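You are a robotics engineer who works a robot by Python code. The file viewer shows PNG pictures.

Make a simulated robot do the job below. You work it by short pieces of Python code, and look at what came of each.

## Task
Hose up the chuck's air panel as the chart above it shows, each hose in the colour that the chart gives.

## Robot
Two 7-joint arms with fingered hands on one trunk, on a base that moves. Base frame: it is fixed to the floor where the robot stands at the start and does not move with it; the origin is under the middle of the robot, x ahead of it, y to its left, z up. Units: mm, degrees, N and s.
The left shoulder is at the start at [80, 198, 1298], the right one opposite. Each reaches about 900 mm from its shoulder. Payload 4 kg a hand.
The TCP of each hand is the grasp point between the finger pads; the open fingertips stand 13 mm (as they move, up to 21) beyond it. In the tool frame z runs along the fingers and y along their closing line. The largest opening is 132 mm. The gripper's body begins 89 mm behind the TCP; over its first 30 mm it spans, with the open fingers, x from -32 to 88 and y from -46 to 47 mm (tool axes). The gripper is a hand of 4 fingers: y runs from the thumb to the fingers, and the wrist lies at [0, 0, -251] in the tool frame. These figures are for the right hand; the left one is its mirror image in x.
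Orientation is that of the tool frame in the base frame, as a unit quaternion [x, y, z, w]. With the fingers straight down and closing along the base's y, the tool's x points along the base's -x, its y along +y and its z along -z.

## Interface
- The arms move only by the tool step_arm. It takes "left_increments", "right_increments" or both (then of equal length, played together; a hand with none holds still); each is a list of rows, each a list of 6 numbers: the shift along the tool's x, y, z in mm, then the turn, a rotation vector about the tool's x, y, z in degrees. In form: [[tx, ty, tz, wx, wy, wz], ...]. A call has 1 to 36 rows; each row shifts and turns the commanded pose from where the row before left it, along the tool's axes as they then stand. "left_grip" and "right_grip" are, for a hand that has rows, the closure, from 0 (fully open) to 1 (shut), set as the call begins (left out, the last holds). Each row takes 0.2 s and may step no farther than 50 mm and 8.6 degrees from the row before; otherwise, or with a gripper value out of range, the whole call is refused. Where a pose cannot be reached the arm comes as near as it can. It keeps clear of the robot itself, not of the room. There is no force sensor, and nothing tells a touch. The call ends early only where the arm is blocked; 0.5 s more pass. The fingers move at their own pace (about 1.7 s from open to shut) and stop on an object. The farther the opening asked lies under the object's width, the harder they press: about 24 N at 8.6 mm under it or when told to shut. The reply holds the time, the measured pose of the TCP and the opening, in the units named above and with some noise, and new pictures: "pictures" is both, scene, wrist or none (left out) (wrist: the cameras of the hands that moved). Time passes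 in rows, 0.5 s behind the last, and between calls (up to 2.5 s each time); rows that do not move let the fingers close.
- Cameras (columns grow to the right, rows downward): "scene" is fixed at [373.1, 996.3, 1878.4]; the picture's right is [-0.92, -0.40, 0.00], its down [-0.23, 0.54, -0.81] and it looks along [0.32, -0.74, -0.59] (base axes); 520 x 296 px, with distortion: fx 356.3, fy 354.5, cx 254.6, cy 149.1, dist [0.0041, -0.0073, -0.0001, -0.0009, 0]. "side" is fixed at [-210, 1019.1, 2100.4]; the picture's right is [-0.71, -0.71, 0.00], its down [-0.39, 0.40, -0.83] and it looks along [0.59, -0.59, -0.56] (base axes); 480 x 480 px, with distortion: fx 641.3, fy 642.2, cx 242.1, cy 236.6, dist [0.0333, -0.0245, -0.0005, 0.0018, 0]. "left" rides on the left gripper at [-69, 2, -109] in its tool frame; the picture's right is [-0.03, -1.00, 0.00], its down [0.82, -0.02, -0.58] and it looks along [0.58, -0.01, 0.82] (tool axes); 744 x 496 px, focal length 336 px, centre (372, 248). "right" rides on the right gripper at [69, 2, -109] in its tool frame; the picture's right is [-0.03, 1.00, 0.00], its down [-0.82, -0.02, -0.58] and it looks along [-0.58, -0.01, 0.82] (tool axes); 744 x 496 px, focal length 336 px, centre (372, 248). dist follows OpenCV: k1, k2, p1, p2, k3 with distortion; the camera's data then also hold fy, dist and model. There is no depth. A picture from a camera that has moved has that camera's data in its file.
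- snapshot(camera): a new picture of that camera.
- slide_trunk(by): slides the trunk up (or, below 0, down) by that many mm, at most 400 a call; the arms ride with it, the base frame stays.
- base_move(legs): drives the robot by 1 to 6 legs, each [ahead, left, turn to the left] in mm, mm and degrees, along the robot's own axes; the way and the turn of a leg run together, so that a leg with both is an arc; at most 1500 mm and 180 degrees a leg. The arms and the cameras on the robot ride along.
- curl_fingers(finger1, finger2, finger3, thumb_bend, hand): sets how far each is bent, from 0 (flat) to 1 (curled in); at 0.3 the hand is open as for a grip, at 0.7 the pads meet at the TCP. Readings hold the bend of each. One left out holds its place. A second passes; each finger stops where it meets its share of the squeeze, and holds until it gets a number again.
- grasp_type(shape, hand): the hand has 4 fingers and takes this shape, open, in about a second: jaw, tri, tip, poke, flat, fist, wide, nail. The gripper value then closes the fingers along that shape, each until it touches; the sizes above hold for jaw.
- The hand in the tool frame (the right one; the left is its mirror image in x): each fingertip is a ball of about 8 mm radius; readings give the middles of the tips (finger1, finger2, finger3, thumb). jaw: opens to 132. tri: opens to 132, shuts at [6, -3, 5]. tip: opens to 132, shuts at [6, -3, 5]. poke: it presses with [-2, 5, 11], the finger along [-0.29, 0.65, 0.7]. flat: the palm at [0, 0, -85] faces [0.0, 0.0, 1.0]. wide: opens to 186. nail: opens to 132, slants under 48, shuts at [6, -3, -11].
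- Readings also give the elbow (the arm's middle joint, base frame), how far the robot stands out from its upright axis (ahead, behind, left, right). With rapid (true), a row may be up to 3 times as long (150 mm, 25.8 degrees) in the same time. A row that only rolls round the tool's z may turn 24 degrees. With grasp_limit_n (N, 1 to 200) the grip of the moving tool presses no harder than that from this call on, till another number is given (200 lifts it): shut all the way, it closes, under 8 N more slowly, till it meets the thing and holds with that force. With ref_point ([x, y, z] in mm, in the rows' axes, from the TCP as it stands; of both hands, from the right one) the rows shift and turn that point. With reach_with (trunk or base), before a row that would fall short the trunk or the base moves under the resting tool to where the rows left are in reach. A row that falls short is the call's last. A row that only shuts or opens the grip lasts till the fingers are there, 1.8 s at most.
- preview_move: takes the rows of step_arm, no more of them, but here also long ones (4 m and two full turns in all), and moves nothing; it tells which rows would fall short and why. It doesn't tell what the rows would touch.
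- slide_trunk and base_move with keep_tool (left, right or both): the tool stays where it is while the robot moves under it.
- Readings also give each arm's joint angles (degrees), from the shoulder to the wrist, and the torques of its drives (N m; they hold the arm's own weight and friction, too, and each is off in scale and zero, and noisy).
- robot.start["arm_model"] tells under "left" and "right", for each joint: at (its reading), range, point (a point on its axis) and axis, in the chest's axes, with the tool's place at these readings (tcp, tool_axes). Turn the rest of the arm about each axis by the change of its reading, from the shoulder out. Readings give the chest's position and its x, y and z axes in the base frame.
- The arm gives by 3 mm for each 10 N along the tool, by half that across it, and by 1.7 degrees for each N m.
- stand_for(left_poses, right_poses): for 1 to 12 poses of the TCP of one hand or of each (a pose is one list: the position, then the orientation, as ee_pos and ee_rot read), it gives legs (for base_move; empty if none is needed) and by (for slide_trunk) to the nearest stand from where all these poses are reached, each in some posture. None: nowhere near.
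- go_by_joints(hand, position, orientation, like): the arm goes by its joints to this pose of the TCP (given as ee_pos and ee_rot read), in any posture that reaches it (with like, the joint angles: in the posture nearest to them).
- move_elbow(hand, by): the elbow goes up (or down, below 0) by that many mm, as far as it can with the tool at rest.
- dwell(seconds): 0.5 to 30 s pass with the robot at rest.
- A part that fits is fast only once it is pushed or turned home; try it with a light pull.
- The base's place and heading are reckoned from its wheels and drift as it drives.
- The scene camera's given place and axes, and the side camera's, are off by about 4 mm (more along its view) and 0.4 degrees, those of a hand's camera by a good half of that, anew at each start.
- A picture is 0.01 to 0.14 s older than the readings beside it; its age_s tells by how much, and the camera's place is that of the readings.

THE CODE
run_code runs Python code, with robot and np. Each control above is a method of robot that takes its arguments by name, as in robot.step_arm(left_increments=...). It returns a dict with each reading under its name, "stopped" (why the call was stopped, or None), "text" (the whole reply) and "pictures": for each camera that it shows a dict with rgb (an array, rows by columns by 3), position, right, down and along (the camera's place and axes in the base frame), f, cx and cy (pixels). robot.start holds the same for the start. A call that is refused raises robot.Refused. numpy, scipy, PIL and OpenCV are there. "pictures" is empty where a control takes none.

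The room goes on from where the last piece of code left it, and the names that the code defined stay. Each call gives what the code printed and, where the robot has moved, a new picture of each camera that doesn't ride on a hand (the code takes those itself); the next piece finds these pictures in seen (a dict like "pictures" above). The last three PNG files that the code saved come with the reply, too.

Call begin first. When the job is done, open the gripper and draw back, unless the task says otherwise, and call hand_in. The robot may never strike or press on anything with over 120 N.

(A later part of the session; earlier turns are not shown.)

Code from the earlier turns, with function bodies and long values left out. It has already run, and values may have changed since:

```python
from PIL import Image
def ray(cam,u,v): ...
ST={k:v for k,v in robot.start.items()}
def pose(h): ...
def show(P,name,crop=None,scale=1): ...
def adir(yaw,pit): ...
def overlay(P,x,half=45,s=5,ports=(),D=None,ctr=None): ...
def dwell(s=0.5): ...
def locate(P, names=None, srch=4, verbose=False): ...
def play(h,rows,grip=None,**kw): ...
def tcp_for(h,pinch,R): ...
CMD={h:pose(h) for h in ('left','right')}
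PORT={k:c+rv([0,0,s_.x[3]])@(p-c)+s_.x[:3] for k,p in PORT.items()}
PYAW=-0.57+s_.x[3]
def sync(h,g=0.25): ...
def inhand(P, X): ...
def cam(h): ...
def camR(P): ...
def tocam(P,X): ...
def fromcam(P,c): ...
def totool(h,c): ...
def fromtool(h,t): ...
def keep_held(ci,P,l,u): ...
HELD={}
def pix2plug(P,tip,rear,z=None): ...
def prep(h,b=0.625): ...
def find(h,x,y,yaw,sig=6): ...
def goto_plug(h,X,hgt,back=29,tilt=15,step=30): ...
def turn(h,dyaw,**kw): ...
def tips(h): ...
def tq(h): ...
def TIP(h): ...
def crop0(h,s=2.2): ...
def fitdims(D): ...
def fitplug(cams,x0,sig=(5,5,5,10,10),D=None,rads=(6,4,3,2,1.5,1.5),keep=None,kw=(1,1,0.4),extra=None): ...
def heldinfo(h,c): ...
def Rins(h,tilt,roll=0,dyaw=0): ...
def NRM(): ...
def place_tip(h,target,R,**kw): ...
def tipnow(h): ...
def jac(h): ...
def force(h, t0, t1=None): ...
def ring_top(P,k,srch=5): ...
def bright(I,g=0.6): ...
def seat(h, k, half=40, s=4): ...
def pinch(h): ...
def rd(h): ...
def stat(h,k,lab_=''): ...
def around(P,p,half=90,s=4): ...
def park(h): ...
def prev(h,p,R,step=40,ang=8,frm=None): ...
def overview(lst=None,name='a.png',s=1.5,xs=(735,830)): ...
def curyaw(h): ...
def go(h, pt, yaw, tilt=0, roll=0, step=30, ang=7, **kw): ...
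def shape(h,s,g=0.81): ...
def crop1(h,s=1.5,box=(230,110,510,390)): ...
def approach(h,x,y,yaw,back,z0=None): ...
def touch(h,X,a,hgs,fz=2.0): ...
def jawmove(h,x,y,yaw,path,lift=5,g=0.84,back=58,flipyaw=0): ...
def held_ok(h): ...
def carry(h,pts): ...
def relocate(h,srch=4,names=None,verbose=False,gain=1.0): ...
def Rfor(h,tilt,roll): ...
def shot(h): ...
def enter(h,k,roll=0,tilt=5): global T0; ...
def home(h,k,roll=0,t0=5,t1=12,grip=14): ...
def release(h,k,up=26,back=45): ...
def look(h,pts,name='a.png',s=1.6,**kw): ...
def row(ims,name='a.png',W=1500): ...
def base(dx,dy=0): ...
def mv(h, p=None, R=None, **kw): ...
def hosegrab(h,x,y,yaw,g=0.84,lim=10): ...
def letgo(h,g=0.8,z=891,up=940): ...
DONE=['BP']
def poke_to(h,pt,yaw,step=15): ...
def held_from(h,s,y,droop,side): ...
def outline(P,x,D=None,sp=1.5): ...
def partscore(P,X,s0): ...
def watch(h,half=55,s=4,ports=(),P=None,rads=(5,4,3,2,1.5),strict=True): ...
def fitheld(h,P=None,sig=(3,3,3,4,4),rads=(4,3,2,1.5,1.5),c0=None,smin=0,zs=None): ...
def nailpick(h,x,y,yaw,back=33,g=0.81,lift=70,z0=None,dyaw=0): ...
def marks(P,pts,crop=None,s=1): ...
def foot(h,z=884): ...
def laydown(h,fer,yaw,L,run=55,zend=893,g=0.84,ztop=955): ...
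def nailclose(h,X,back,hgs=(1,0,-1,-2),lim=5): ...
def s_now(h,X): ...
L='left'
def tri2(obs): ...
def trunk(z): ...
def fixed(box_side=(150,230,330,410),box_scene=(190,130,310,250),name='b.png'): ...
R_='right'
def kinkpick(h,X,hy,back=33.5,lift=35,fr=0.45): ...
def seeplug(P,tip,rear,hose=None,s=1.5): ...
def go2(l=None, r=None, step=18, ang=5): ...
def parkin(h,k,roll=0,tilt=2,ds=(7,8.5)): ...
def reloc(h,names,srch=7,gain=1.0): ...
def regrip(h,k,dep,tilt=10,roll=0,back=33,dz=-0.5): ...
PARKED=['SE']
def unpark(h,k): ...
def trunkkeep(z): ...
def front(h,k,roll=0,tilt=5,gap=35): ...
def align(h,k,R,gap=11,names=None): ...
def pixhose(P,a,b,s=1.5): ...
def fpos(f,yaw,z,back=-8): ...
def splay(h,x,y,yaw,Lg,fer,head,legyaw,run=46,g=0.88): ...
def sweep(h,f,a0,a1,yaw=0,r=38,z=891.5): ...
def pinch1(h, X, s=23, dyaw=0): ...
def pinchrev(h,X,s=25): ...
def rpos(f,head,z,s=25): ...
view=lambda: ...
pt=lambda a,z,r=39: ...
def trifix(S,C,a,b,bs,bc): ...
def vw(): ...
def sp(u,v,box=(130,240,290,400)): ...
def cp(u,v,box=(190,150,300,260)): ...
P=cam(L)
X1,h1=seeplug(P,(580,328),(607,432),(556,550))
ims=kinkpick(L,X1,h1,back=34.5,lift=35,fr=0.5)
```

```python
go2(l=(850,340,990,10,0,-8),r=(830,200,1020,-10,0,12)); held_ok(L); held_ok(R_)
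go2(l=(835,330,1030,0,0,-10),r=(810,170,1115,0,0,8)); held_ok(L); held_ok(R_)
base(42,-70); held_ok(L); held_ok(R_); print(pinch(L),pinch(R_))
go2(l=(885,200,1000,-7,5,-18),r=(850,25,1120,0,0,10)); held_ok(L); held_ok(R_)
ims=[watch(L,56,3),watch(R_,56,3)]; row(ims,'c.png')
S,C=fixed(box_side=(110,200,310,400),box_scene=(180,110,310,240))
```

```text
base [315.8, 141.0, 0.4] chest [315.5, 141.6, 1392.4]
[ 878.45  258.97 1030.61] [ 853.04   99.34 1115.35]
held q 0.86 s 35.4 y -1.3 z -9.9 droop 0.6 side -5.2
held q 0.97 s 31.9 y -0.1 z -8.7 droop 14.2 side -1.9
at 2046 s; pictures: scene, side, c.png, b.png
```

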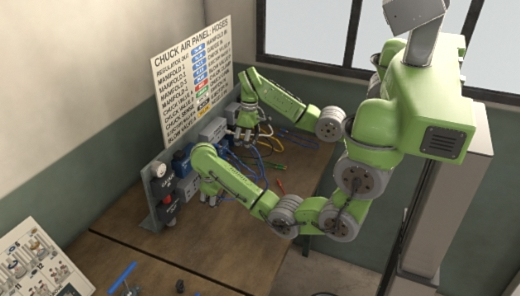

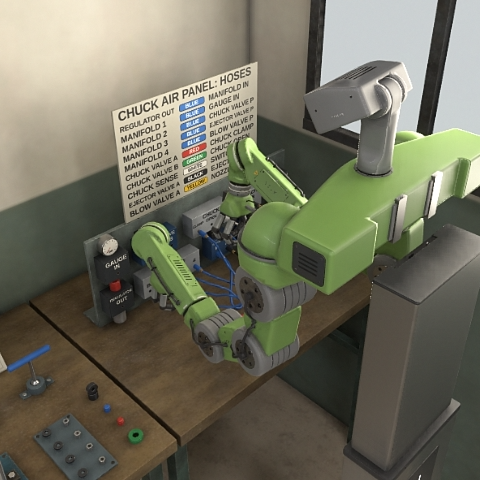

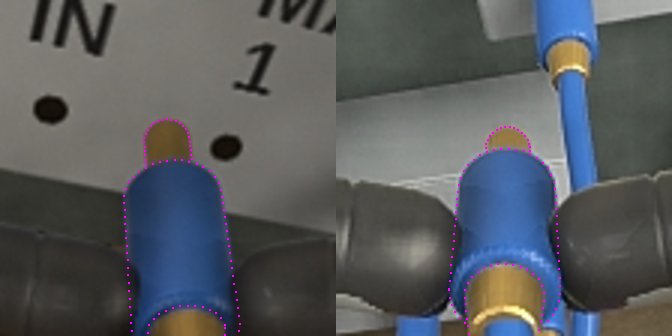

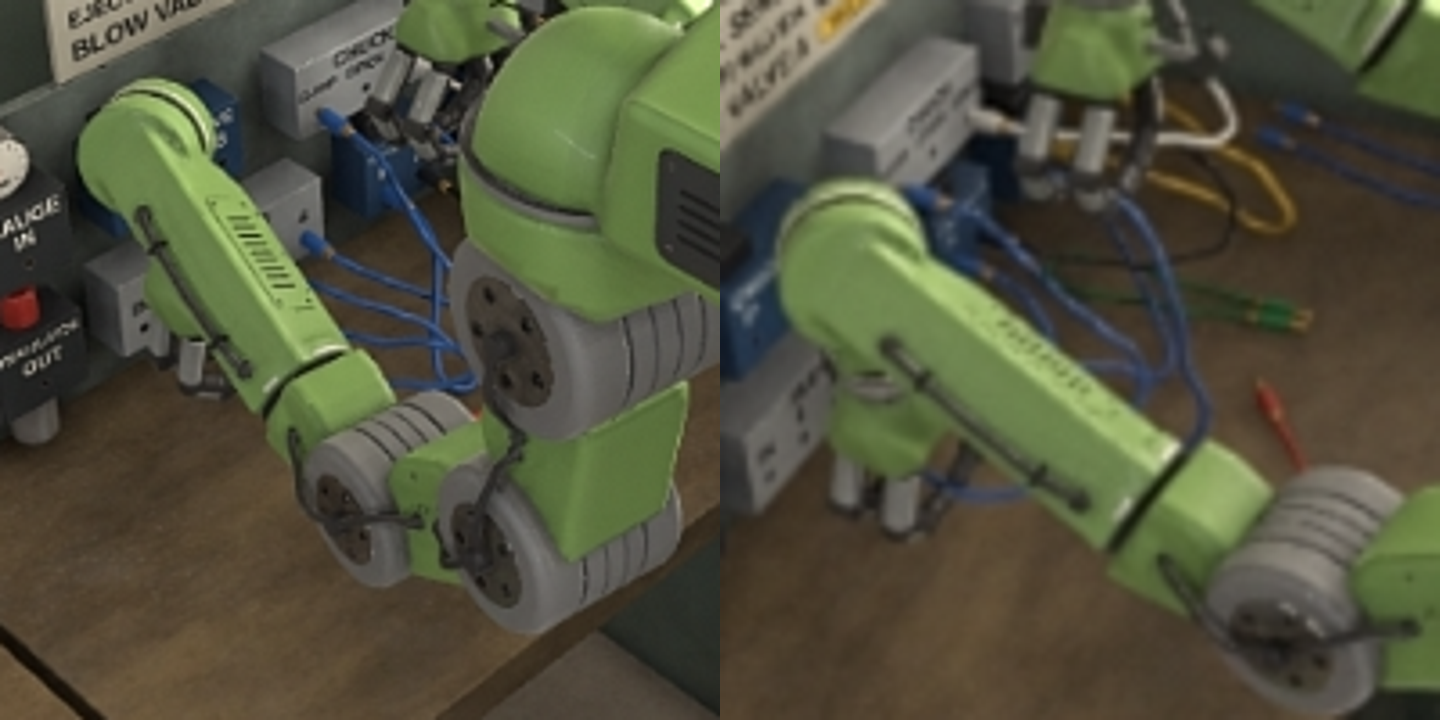

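```python
carry(L,[(897,168,968,-5,5,-20)])
im=front(L,'M1',-20,5)
row([im,crop1(L,1.2)],'c.png')
```

```text
ports 0 shift [0. 0. 0.]
Traceback (most recent call last):
  File "code241", line 3, in <module>
    im=front(L,'M1',-20,5)
  File "code158", line 8, in front
    if P['nports']==0: show(P,'b.png'); raise RuntimeError('no port seen')
                                        ^^^^^^^^^^^^^^^^^^^^^^^^^^^^^^^^^^
RuntimeError: no port seen
at 2048 s; pictures: scene, side, b.png
```

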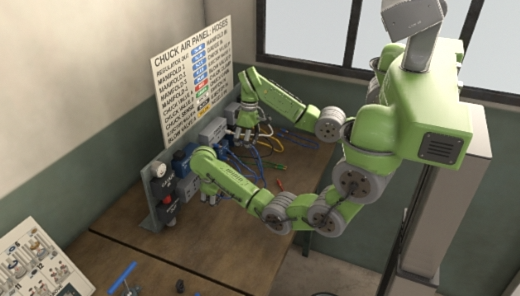

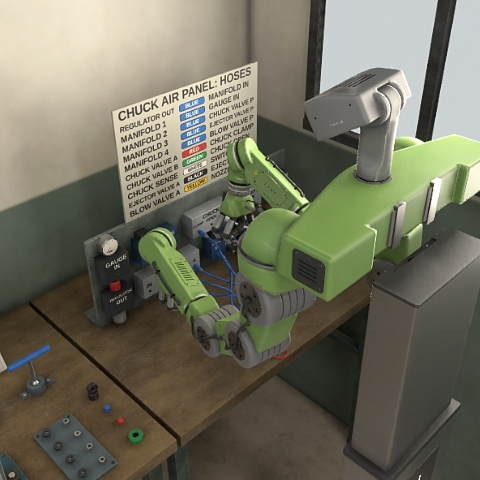

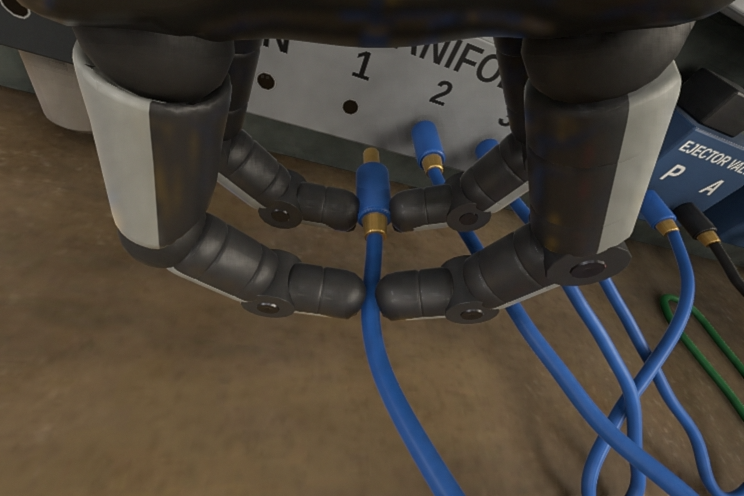

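```python
P=cam(L)
for k,uv in (('M1',(350,107)),('MI',(266,81))):
    o,d=ray(P,*uv); t=((PORT[k]-o)@NRM())/(d@NRM()); print(k,o+t*d-PORT[k])
```

```text
M1 [0.07 7.77 0.84]
MI [0.06 7.29 0.96]
at 2048 s; pictures: none, as the robot has not moved
```

```python
def coarse(h,names):
    P0=cam(h); best=(0,0,None)
    for dy in (0,-3,3,-6,6,-9,9,-12,12):
        P=dict(P0); P['position']=P0['position']+[0,dy,0]; Q=locate(P,srch=6,names=names)
        if Q['nports']>best[0]: best=(Q['nports'],dy,Q)
    if best[0] and best[1]: CMD[h]=(CMD[h][0]+[0,best[1],0],CMD[h][1])
    print('coarse',best[:2]); return best[0]
def front(h,k,roll=0,tilt=5,gap=35):
    free=[n for n in PORT if n not in DONE and n not in PARKED]
    place_tip(h,PORT[k]-gap*NRM(),Rfor(h,tilt,roll),step=15,ang=5,tol=12); held_ok(h)
    coarse(h,free)
    P=relocate(h,srch=7,names=free)
    print('ports',P['nports'],'shift',P['shift'])
    if P['nports']==0: show(P,'b.png'); raise RuntimeError('no port seen')
    watch(h,P=P)
    P=align(h,k,Rfor(h,tilt,roll),names=free); t0=totool(h,HELD[h])[0]; im=bright(watch(h,56,3,P=P,ports=[k]),0.8); d=totool(h,HELD[h])[0]-t0; print('tip moved in hand',d)
    if P['nports']==0: im.save('b.png'); raise RuntimeError('no port seen')
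    return im
im=front(L,'M1',-20,5)
row([im,crop1(L,1.2)],'c.png')
```

```text
coarse (2, -6)
ports 2 shift [-0.26 -1.31 -0.5 ]
held q 0.87 s 35.4 y -1.3 z -10.0 droop -0.6 side -3.5
align M1 [([-1.3, 0.5, -0.9], 2), ([0.2, -0.1, -0.1], 2), ([0.7, -0.1, 0.2], 2)]
held q 0.86 s 35.6 y -1.4 z -9.6 droop -1.1 side -3.3
tip moved in hand [0.26 0.11 0.1 ]
at 2051 s; pictures: scene, side, c.png
```

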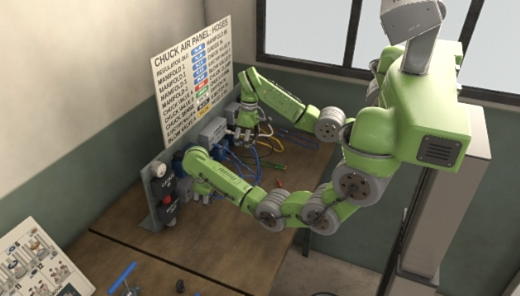

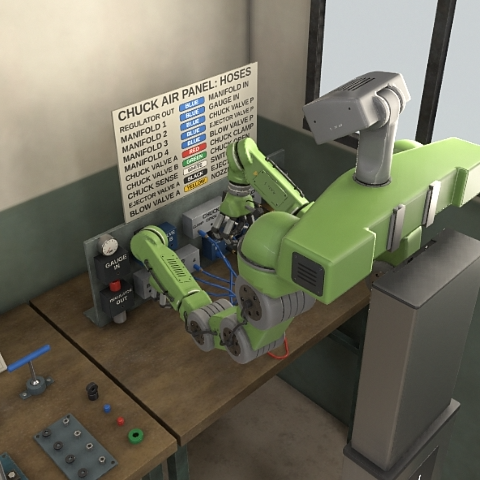

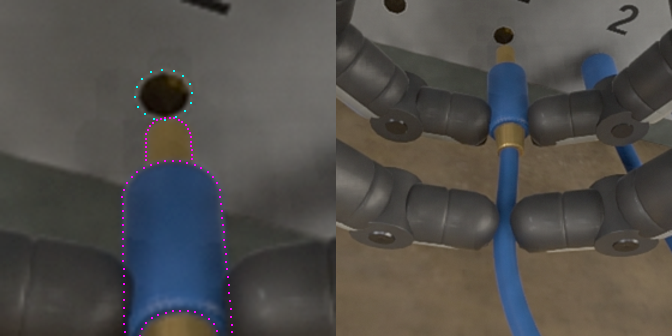

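```python
P=align(L,'M1',Rfor(L,3,-20),names=['M1','MI','RG'])
ims=enter(L,'M1',-20,3); row(ims,'c.png')
```

```text
left at [917.3 163.5 943.7] err [0.38 8.25 0.1 ] [-0.08 -0.33  0.02] w 7.0 q [-11.  26.  22.  58. 156. 124.  58.]
left at [921.8 163.7 944. ] err [0.88 8.48 0.4 ] [-0.08 -0.33  0.02] w 7.0 q [-10.  27.  22.  57. 157. 123.  58.]
align M1 [([0.3, 0.5, 0.3], 2), ([-0.1, 0.1, -0.6], 2), ([0.3, 0.4, 0.6], 2)]
left at [929.6 162.  945.3] err [0.68 6.85 1.7 ] [-0.08 -0.33  0.02] w 7.0 q [-10.  29.  20.  55. 158. 122.  58.]
cmd 2 depth 2.1 F [ 1.04 -0.62  0.05]
cmd 5 depth 4.2 F [ 1.86 -0.36  1.95]
at 2055 s; pictures: scene, side, c.png
```

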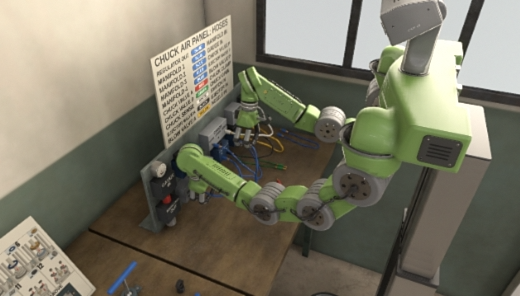

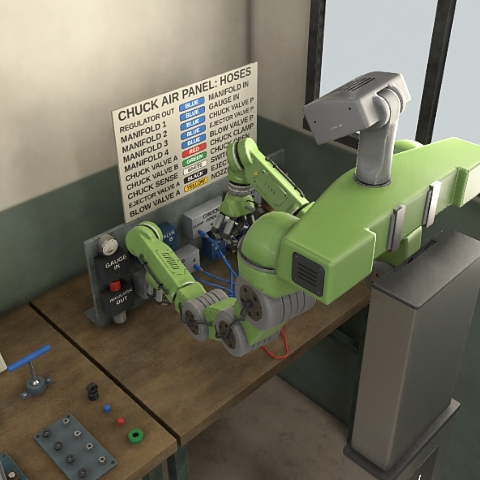

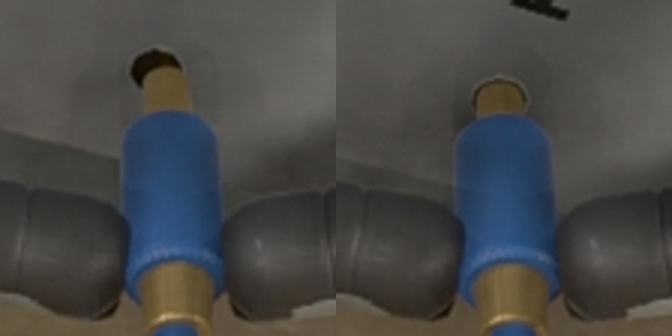

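```python
ims=home(L,'M1',-20,3,11); row(ims,'c.png')
```

```text
push ['7:4.8/2N', '9:7.1/4N', '11:8.8/4N', '13:10.2/6N', '15:11.3/7N', '17:12.0/9N', '19:15.4/7N', '21:16.7/10N', '23:17.0/12N']
pull ['15:16.1/1N', '11:14.8/-4N', '9:14.7/-4N', '13.5:15.1/3N']
at 2065 s; pictures: scene, side, c.png
```

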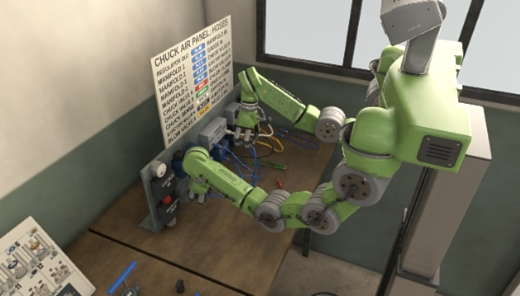

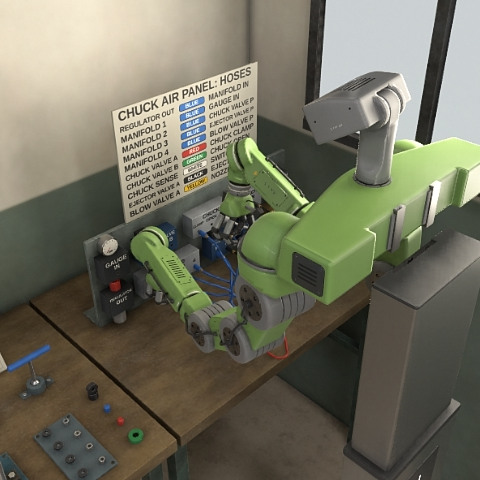

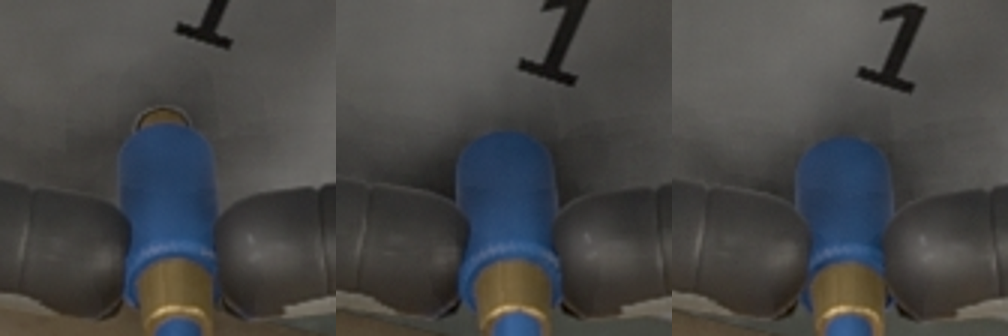

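```python
P,im=release(L,'M1'); row([im,Image.fromarray(P['rgb'])],'a.png')
go(L,[870,290,1060],0,0,-10,step=25)
carry(R_,[(870,100,1115,0,6,4),(890,115,1080,0,12,0)])
watch(R_); dr=heldinfo(R_,HELD[R_])[3]; tl=max(2,dr+1)
im=front(R_,'CB',0,tl)
row([im,crop1(R_,1.2)],'c.png'); print(tl)
```

```text
left at [939.7 169.9 966.7] err [ 1.12  5.97 -0.39] [-0.03 -0.37  0.11] w 25.4 q [-10.  23.  24.  64. 158. 119.  62.]
left at [893.6 172.1 979.7] err [0.02 7.79 0.61] [-0.03 -0.37  0.11] w 25.4 q [-11.  13.  30.  74. 153. 128.  59.]
M1 seated depth 14.3 q 0.15 ports 0
left at [ 853.   293.3 1049.9] err [1.   5.12 0.24] [-0.33 -0.25 -0.21] w 25.4 q [ -1.   2.  64.  52. 120. 161.  24.]
held q 0.98 s 31.2 y -0.0 z -8.4 droop 19.8 side -0.5
coarse (5, -6)
ports 5 shift [ 0.7   0.31 -0.44]
held q 0.99 s 31.2 y 0.0 z -7.9 droop 21.7 side -0.1
align CB [([-1.8, 0.6, -0.0], 5), ([-0.7, 0.3, -0.3], 5), ([-0.4, 0.1, 0.3], 4)]
held q 0.88 s 31.0 y 0.1 z -7.8 droop 22.1 side -0.3
tip moved in hand [ 0.23 -0.07  0.29]
20.782747736818322
at 2079 s; pictures: scene, side, a.png, c.png
```

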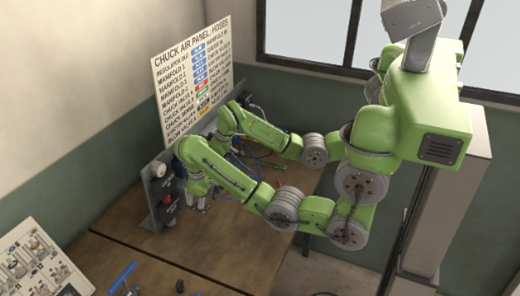

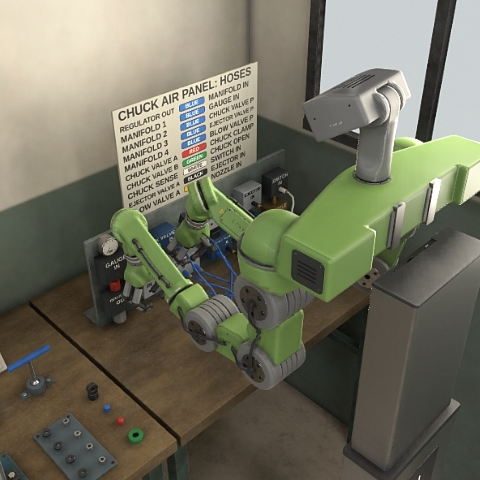

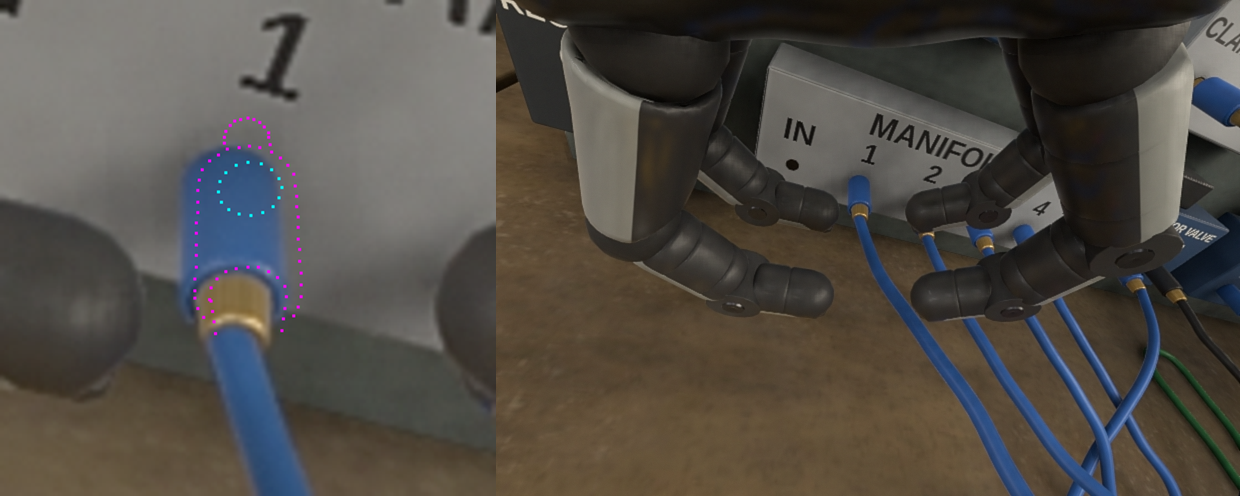

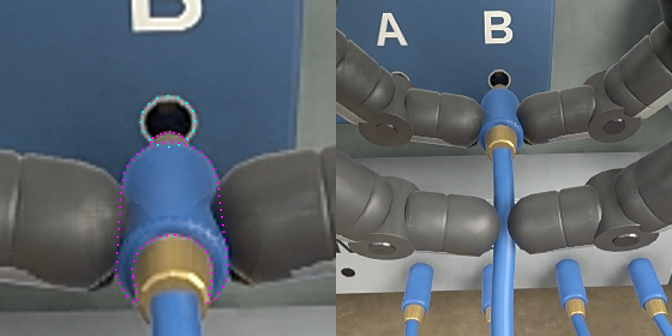

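```python
tl=23; free=[n for n in PORT if n not in DONE and n not in PARKED]
P=align(R_,'CB',Rfor(R_,tl,0),names=free); watch(R_,P=P)
ims=enter(R_,'CB',0,tl); row(ims,'c.png')
```

```text
align CB [([-0.3, -0.8, 0.4], 5), ([1.0, 0.0, -0.3], 5), ([-0.4, -0.1, -1.4], 5)]
held q 0.91 s 31.2 y 0.0 z -7.7 droop 22.0 side -0.3
right at [ 936.3  120.8 1055.6] err [-0.72  8.14  0.35] [-0.22  0.04  0.12] w 5.5 q [-21.  13.  46.  65. 126. 127.  63.]
cmd 2 depth 1.0 F [-0.09  0.02 -0.12]
cmd 5 depth 5.0 F [ 0.4  -0.56  0.57]
at 2083 s; pictures: scene, side, c.png
```

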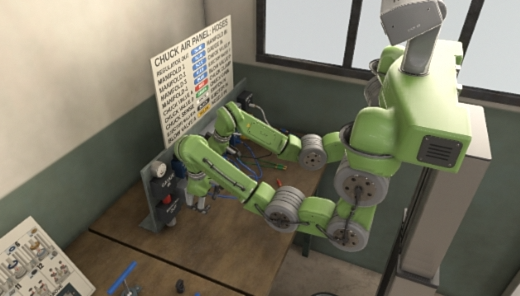

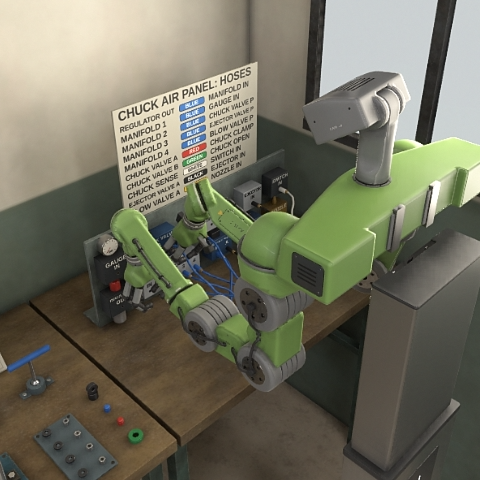

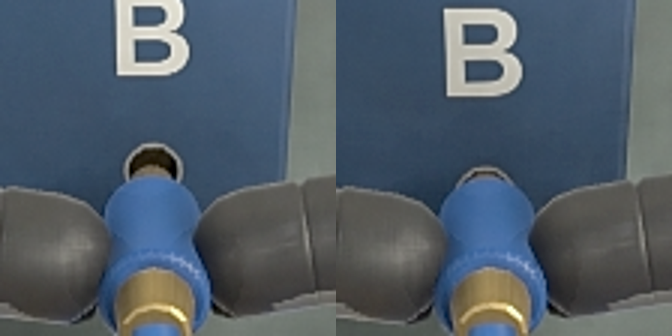

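```python
pose_raw=pose; DRIFT=np.array([0.,7.5,0.])
def pose(h):
    p,R=pose_raw(h); return p-DRIFT,R
P,ims=parkin(R_,'CB',0,tl); PARKED.append('CB'); row(ims,'c.png'); show(P,'a.png')
```

```text
cmd 7.0 depth 5.2 F [ 2.59 -0.07 -0.24]
cmd 8.5 depth 6.9 F [ 3.54 -0.29  0.1 ]
CB parked depth 2.4 q 0.73 ports 2 [ 987.13  112.32 1069.84   -1.03    1.99]
at 2089 s; pictures: scene, side, c.png, a.png
```

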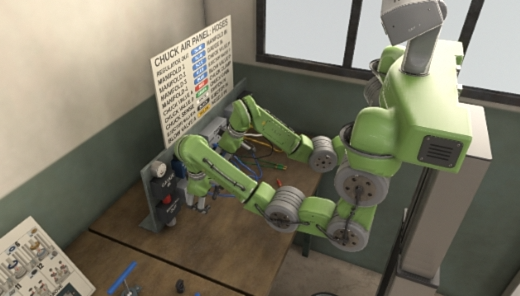

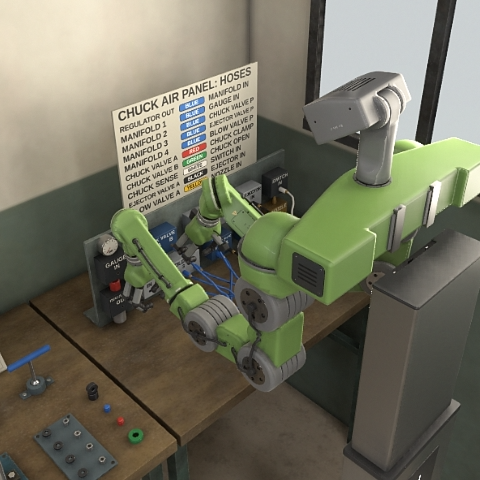

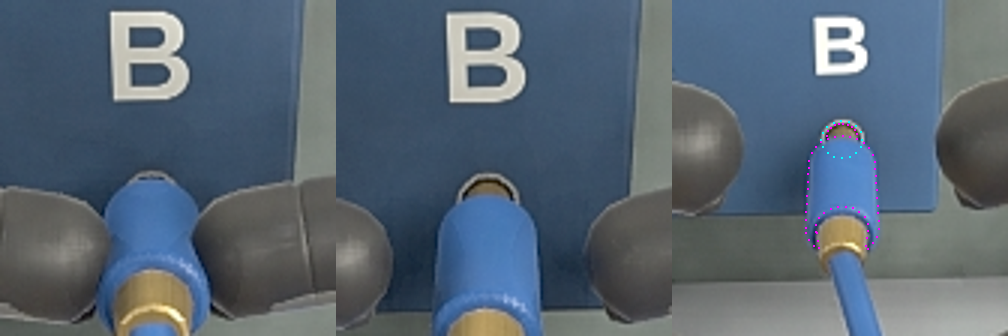

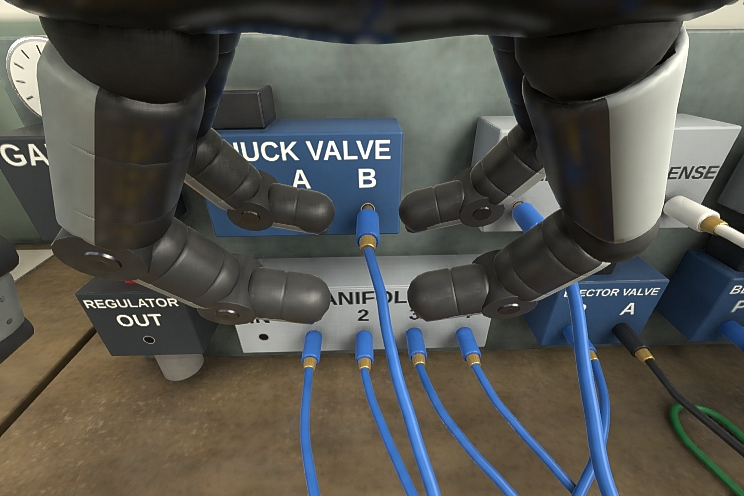

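```python
ims=regrip(R_,'CB',3.0,tilt=10); ims.append(watch(R_,56,3,rads=(8,6,4,3,2,1.5),strict=False)); row(ims,'c.png')
```

```text
ports 4 shift [ 0.55  1.51 -1.64]
ports 3 shift [-0.36  0.61  1.59]
ports 3 shift [-0.14 -1.08  1.27]
ports 3 shift [-0.14 -1.08  1.27]
[  3.8  13.1 -11.6  -7.8]
held q 0.87 s 32.6 y 0.6 z -8.7 droop 5.8 side -1.3
at 2096 s; pictures: scene, side, c.png
```

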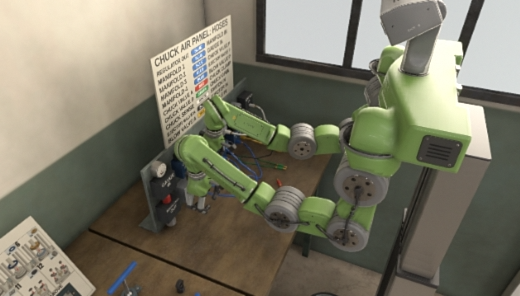

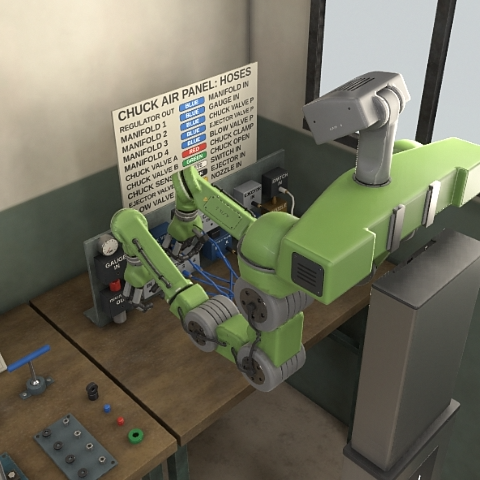

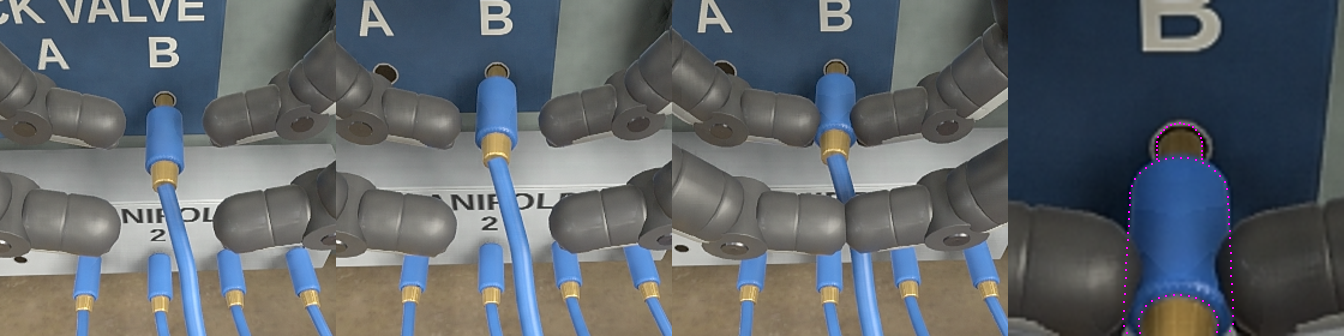

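```python
T0=tq(R_); s=heldinfo(R_,HELD[R_])[0]; ims=[shot(R_)]
for d in (2,2,1.5):
    mv(R_,CMD[R_][0]+d*NRM(),step=3,tol=9); F=force(R_,T0); print('depth %.1f'%(s-(PORT['CB']-rd(R_))@NRM()),F); ims.append(shot(R_))
    if F[0]>5: break
row(ims,'c.png')
```

```text
depth 4.9 [ 3.77  0.42 -0.13]
depth 5.3 [ 2.93 -0.63 -0.13]
depth 7.3 [ 3.76  0.61 -1.03]
at 2098 s; pictures: scene, side, c.png
```

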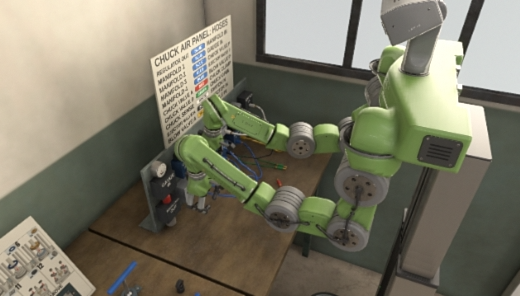

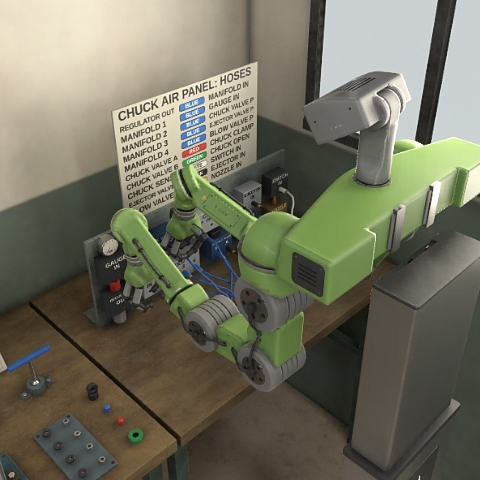

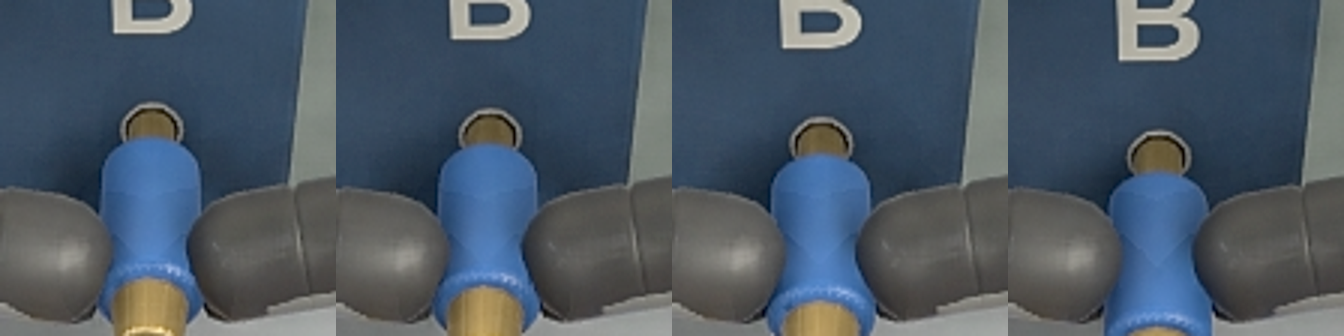

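```python
mv(R_,CMD[R_][0]-1.5*NRM(),step=3,tol=9); play(R_,[[0]*6]*2,grip=1.0,grasp_limit_n=10)
mv(R_,CMD[R_][0]+[0,0,2.0],step=3,tol=9); ims=[watch(R_,56,3,rads=(8,6,4,3,2,1.5),strict=False)]; T0=tq(R_); s=heldinfo(R_,HELD[R_])[0]
for d in (2,2,2):
    mv(R_,CMD[R_][0]+d*NRM(),step=3,tol=9); F=force(R_,T0); print('depth %.1f'%(s-(PORT['CB']-rd(R_))@NRM()),F); ims.append(shot(R_))
    if F[0]>5: break
row(ims,'c.png')
```

```text
held q 0.69 s 33.3 y 0.8 z -10.9 droop 19.7 side 0.1
depth 7.7 [ 3.88  0.51 -1.07]
depth 9.5 [ 5.5   1.28 -0.02]
at 2101 s; pictures: scene, side, c.png
```

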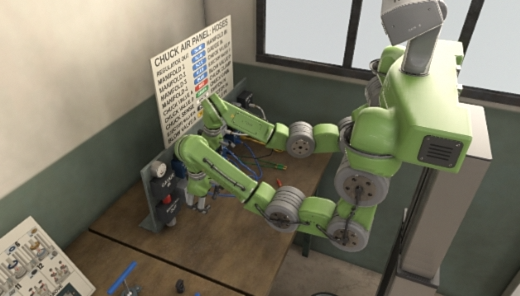

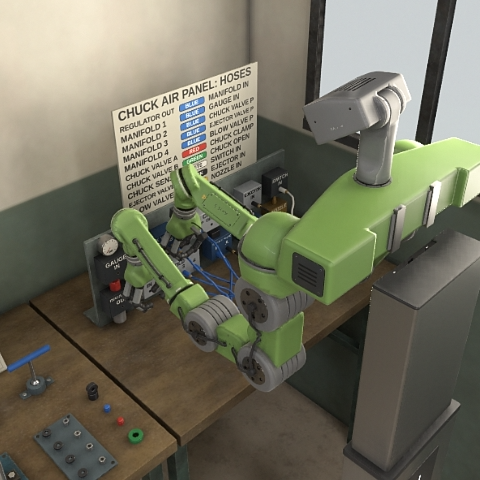

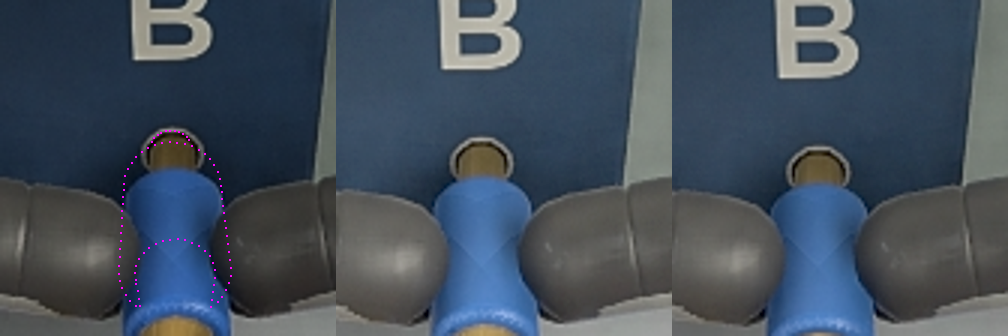

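```python
play(R_,[[0]*6]*2,grip=1.0,grasp_limit_n=16); ims=[shot(R_)]
for d in (2,2):
    mv(R_,CMD[R_][0]+d*NRM(),step=3,tol=9); F=force(R_,T0); print('hand %.1f'%(s-(PORT['CB']-rd(R_))@NRM()),F); ims.append(shot(R_))
    if F[0]>7.5: break
row(ims,'c.png')
```

```text
hand 11.3 [ 8.57  1.11 -0.98]
at 2102 s; pictures: scene, side, c.png
```

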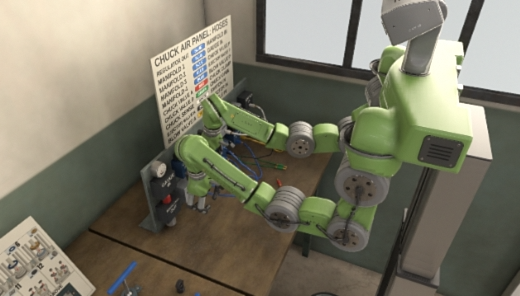

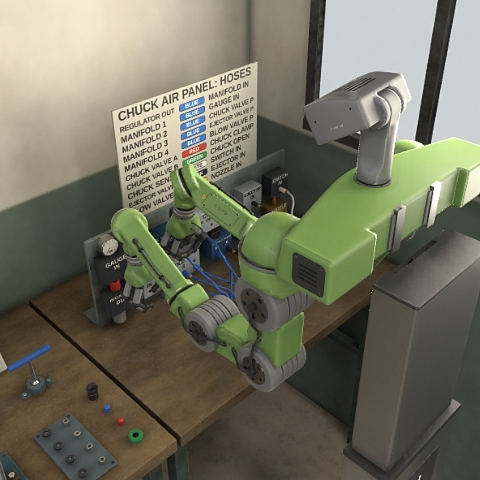

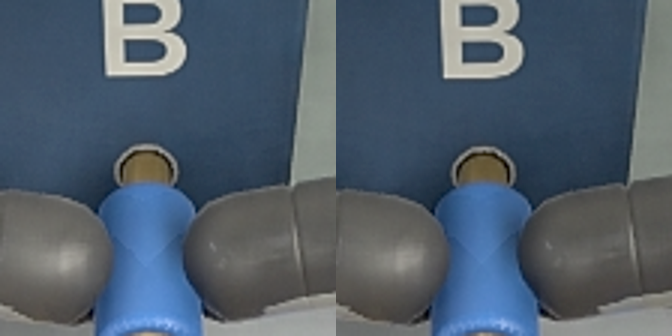

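```python
mv(R_,CMD[R_][0]-4*NRM(),step=3,tol=9); print(force(R_,T0))
play(R_,[[0]*6],grip=0.815,grasp_limit_n=20); ims=[shot(R_)]; p,R=CMD[R_]; mv(R_,p-R[:,2]*26-4*NRM(),step=8,tol=5); ims.append(shot(R_)); mv(R_,CMD[R_][0]-35*NRM()+[0,0,8],step=20,tol=5); sync(R_,0.4)
free=[n for n in PORT if n not in DONE and n not in PARKED]
PR=locate(cam(R_),names=free,srch=6)
go(L,[885,260,1085],-35,10,-10,step=20); PL=locate(cam(L),names=free,srch=7); print(PR['nports'],PL['nports'],PL['shift'])
X,q=fitplug([PR,PL],np.r_[PORT['CB']+3*NRM(),PYAW,0],sig=(3,1,1,5,8),keep=lambda ci,P,l,u:l[:,0]<-6); print(X-np.r_[PORT['CB'],0,0],q)
ims+=[overlay(Q,X,56,3,ports=[PORT['CB']],ctr=PORT['CB']-15*NRM()) for Q in (PR,PL)]
row(ims,'c.png'); show(PL,'a.png')
```

```text
[-0.8  -0.39 -1.13]
left at [ 871.4  263.2 1071. ] err [ 0.77 -4.01 -0.74] [-0.17 -0.12 -0.11] w 25.4 q [ -2.   3.  73.  41. 134. 149.   2.]
1 3 [ 0.23 -3.21 -0.61]
[ 4.13  0.3   0.15 -0.19  5.95] 0.7569311259388924
at 2108 s; pictures: scene, side, c.png, a.png
```

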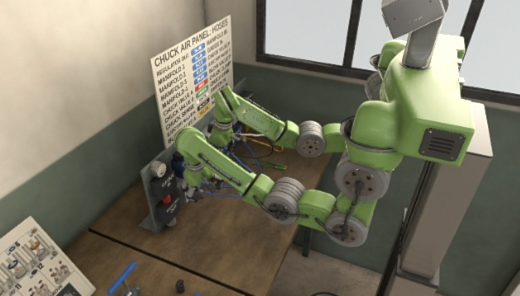

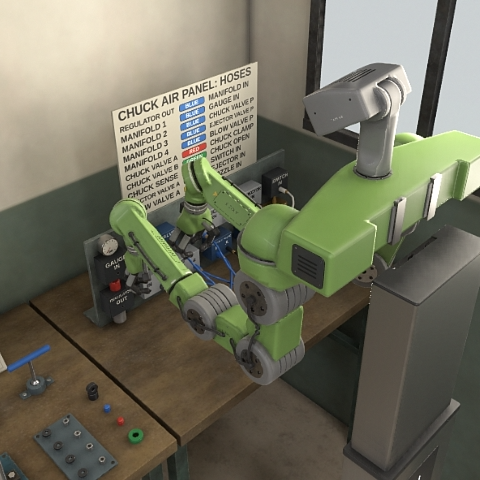

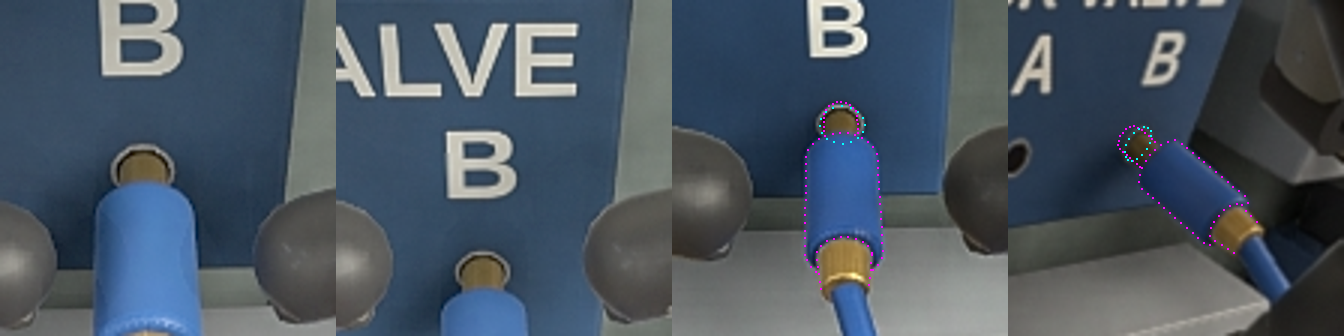

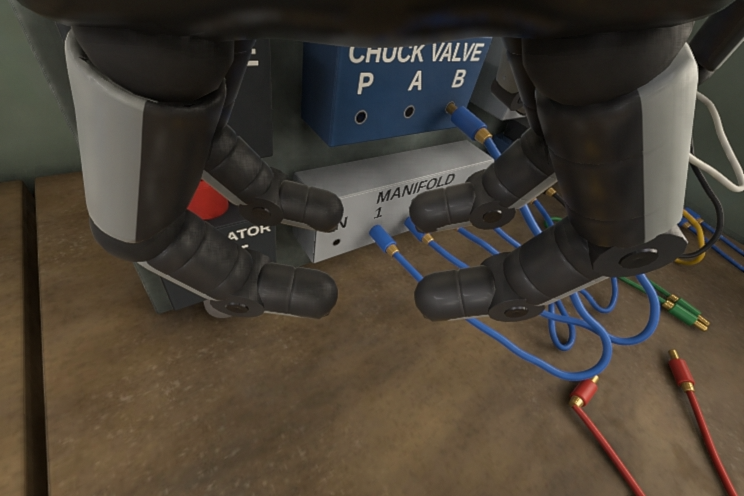

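```python
def regrip2(h,k,X,tilt=20,roll=0,back=33,dz=-0.8,dyaw=0):
    free=[n for n in PORT if n not in DONE and n!=k and n not in PARKED]; R=Rins(h,tilt,roll,dyaw=dyaw); tg=X[:3]-back*adir(X[3],X[4])+[0,0,dz]
    mv(h,tcp_for(h,tg-R[:,2]*30-8*NRM(),R),R,step=15,tol=9); coarse(h,free); reloc(h,free,gain=0.8)
    mv(h,tcp_for(h,tg-R[:,2]*14,R),R,step=8,tol=9); reloc(h,free,gain=0.5); ims=[crop1(h,1.2)]
    mv(h,tcp_for(h,tg,R),R,step=6,tol=9); P=reloc(h,free,gain=0.0); ims.append(crop1(h,1.2))
    if np.linalg.norm(P['shift'])>1.2 and P['nports']>=2: reloc(h,free,gain=0.6); mv(h,tcp_for(h,tg,R),R,step=6,tol=9)
    play(h,[[0]*6],grip=1.0,grasp_limit_n=6); dwell(1.5); print(tips(h)[:,1]); ims.append(crop1(h,1.2))
    HELD[h]=held_from(h,back,0,tilt-X[4],0); return ims
print(adir(0,6))
go(L,[870,300,1080],0,0,-10,step=25)
ims=regrip2(R_,'CB',X,tilt=18); ims.append(watch(R_,56,3,rads=(6,4,3,2,1.5),strict=False)); row(ims,'c.png')
```

```text
[0.99 0.   0.1 ]
left at [ 851.4  294.5 1067.9] err [-0.6  -3.68 -1.76] [-0.33 -0.11  0.01] w 25.4 q [  0.  -2.  78.  38. 127. 153.  30.]
coarse (4, 0)
ports 4 shift [-0.78 -1.49 -0.18]
ports 4 shift [-0.38  0.14  0.32]
ports 4 shift [ 0.49 -0.09 -0.19]
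[  7.2  13.7 -12.3  -9.7]
held q 0.91 s 32.9 y 0.1 z -11.4 droop 13.0 side 0.7
at 2117 s; pictures: scene, side, c.png
```

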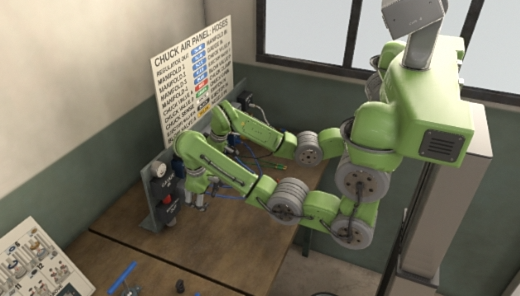

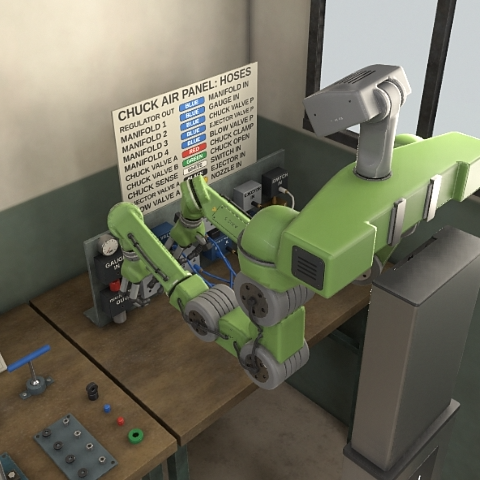

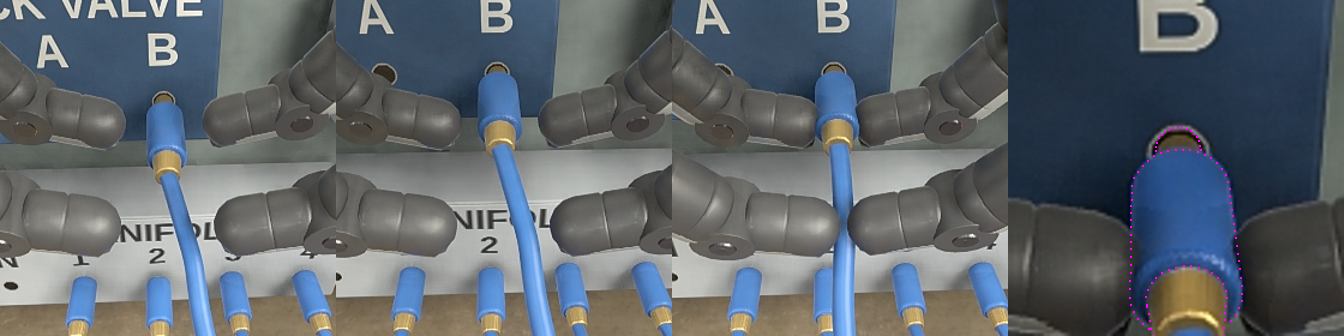

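```python
play(R_,[[0]*6]*2,grip=1.0,grasp_limit_n=10); s=heldinfo(R_,HELD[R_])[0]; R=Rfor(R_,12,0)
place_tip(R_,PORT['CB']+3*NRM(),R,step=2,ang=2,tol=9); T0=tq(R_); ims=[shot(R_)]
for d in (5,7,9):
    place_tip(R_,PORT['CB']+d*NRM(),R,step=3,tol=9); F=force(R_,T0); print('cmd %.1f depth %.1f F'%(d,s-(PORT['CB']-rd(R_))@NRM()),F); ims.append(shot(R_))
    if F[0]>7: break
row(ims,'c.png')
```

```text
cmd 5.0 depth 3.8 F [ 3.28  0.8  -0.33]
cmd 7.0 depth 5.9 F [ 5.28  0.81 -0.27]
cmd 9.0 depth 8.6 F [3.31 0.22 0.54]
at 2120 s; pictures: scene, side, c.png
```

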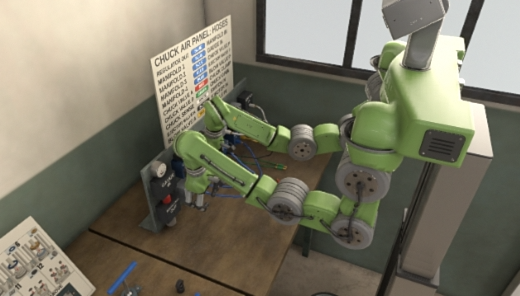

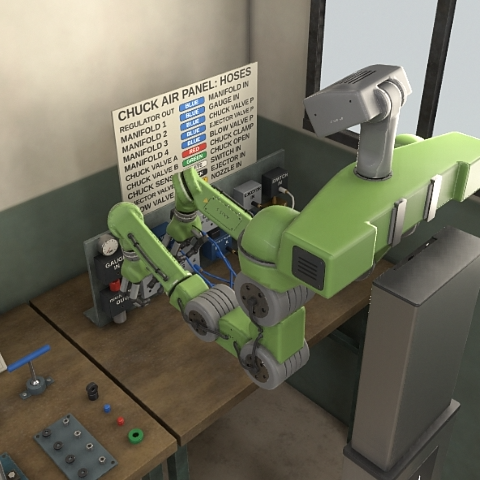

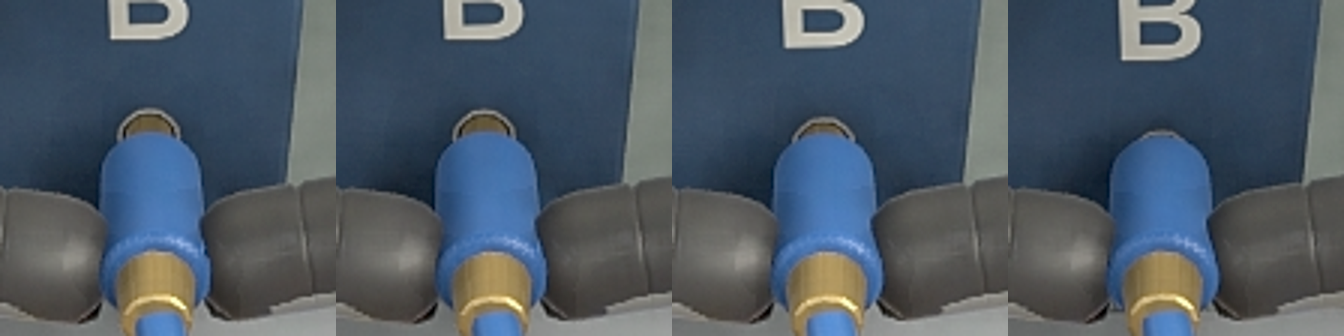

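```python
h=R_; k='CB'
play(h,[[0]*6],grip=0.815,grasp_limit_n=20); ims=[shot(h)]; p,R=CMD[h]; mv(h,p-R[:,2]*26-4*NRM(),step=8,tol=5); mv(h,CMD[h][0]-40*NRM()+[0,0,12],step=20,tol=5); sync(h,0.4)
PR=locate(cam(h),names=free,srch=6); X,q=fitplug([PR],np.r_[PORT[k]+7*NRM(),PYAW,0],sig=(3,.3,.15,2,2),keep=lambda ci,P,l,u:l[:,0]<-9); print(X-np.r_[PORT[k],0,0],q,PR['nports'])
ims.append(overlay(PR,X,56,3,ports=[PORT[k]],ctr=PORT[k]-15*NRM())); row(ims,'c.png')
trunkkeep(1420)
go2(l=(865,300,1130,0),r=(880,90,1135,0))
base(-95,-200)
print(pinch(L),pinch(R_))
S,C=fixed(box_side=(130,160,380,410),box_scene=(180,90,350,260))
```

```text
[ 6.85 -0.16  0.   -0.03  0.34] 0.8012324284534068 1
left [ 0.4  0.  -2.1]
right [ 1.1 -0.8 -1.3]
chest [314.6, 144.6, 1387.7] None
base [218.3, -62.2, 0.4] chest [219.0, -63.5, 1408.3]
[ 769.75   91.68 1129.82] [ 784.78 -117.31 1135.4 ]
at 2130 s; pictures: scene, side, c.png, b.png
```

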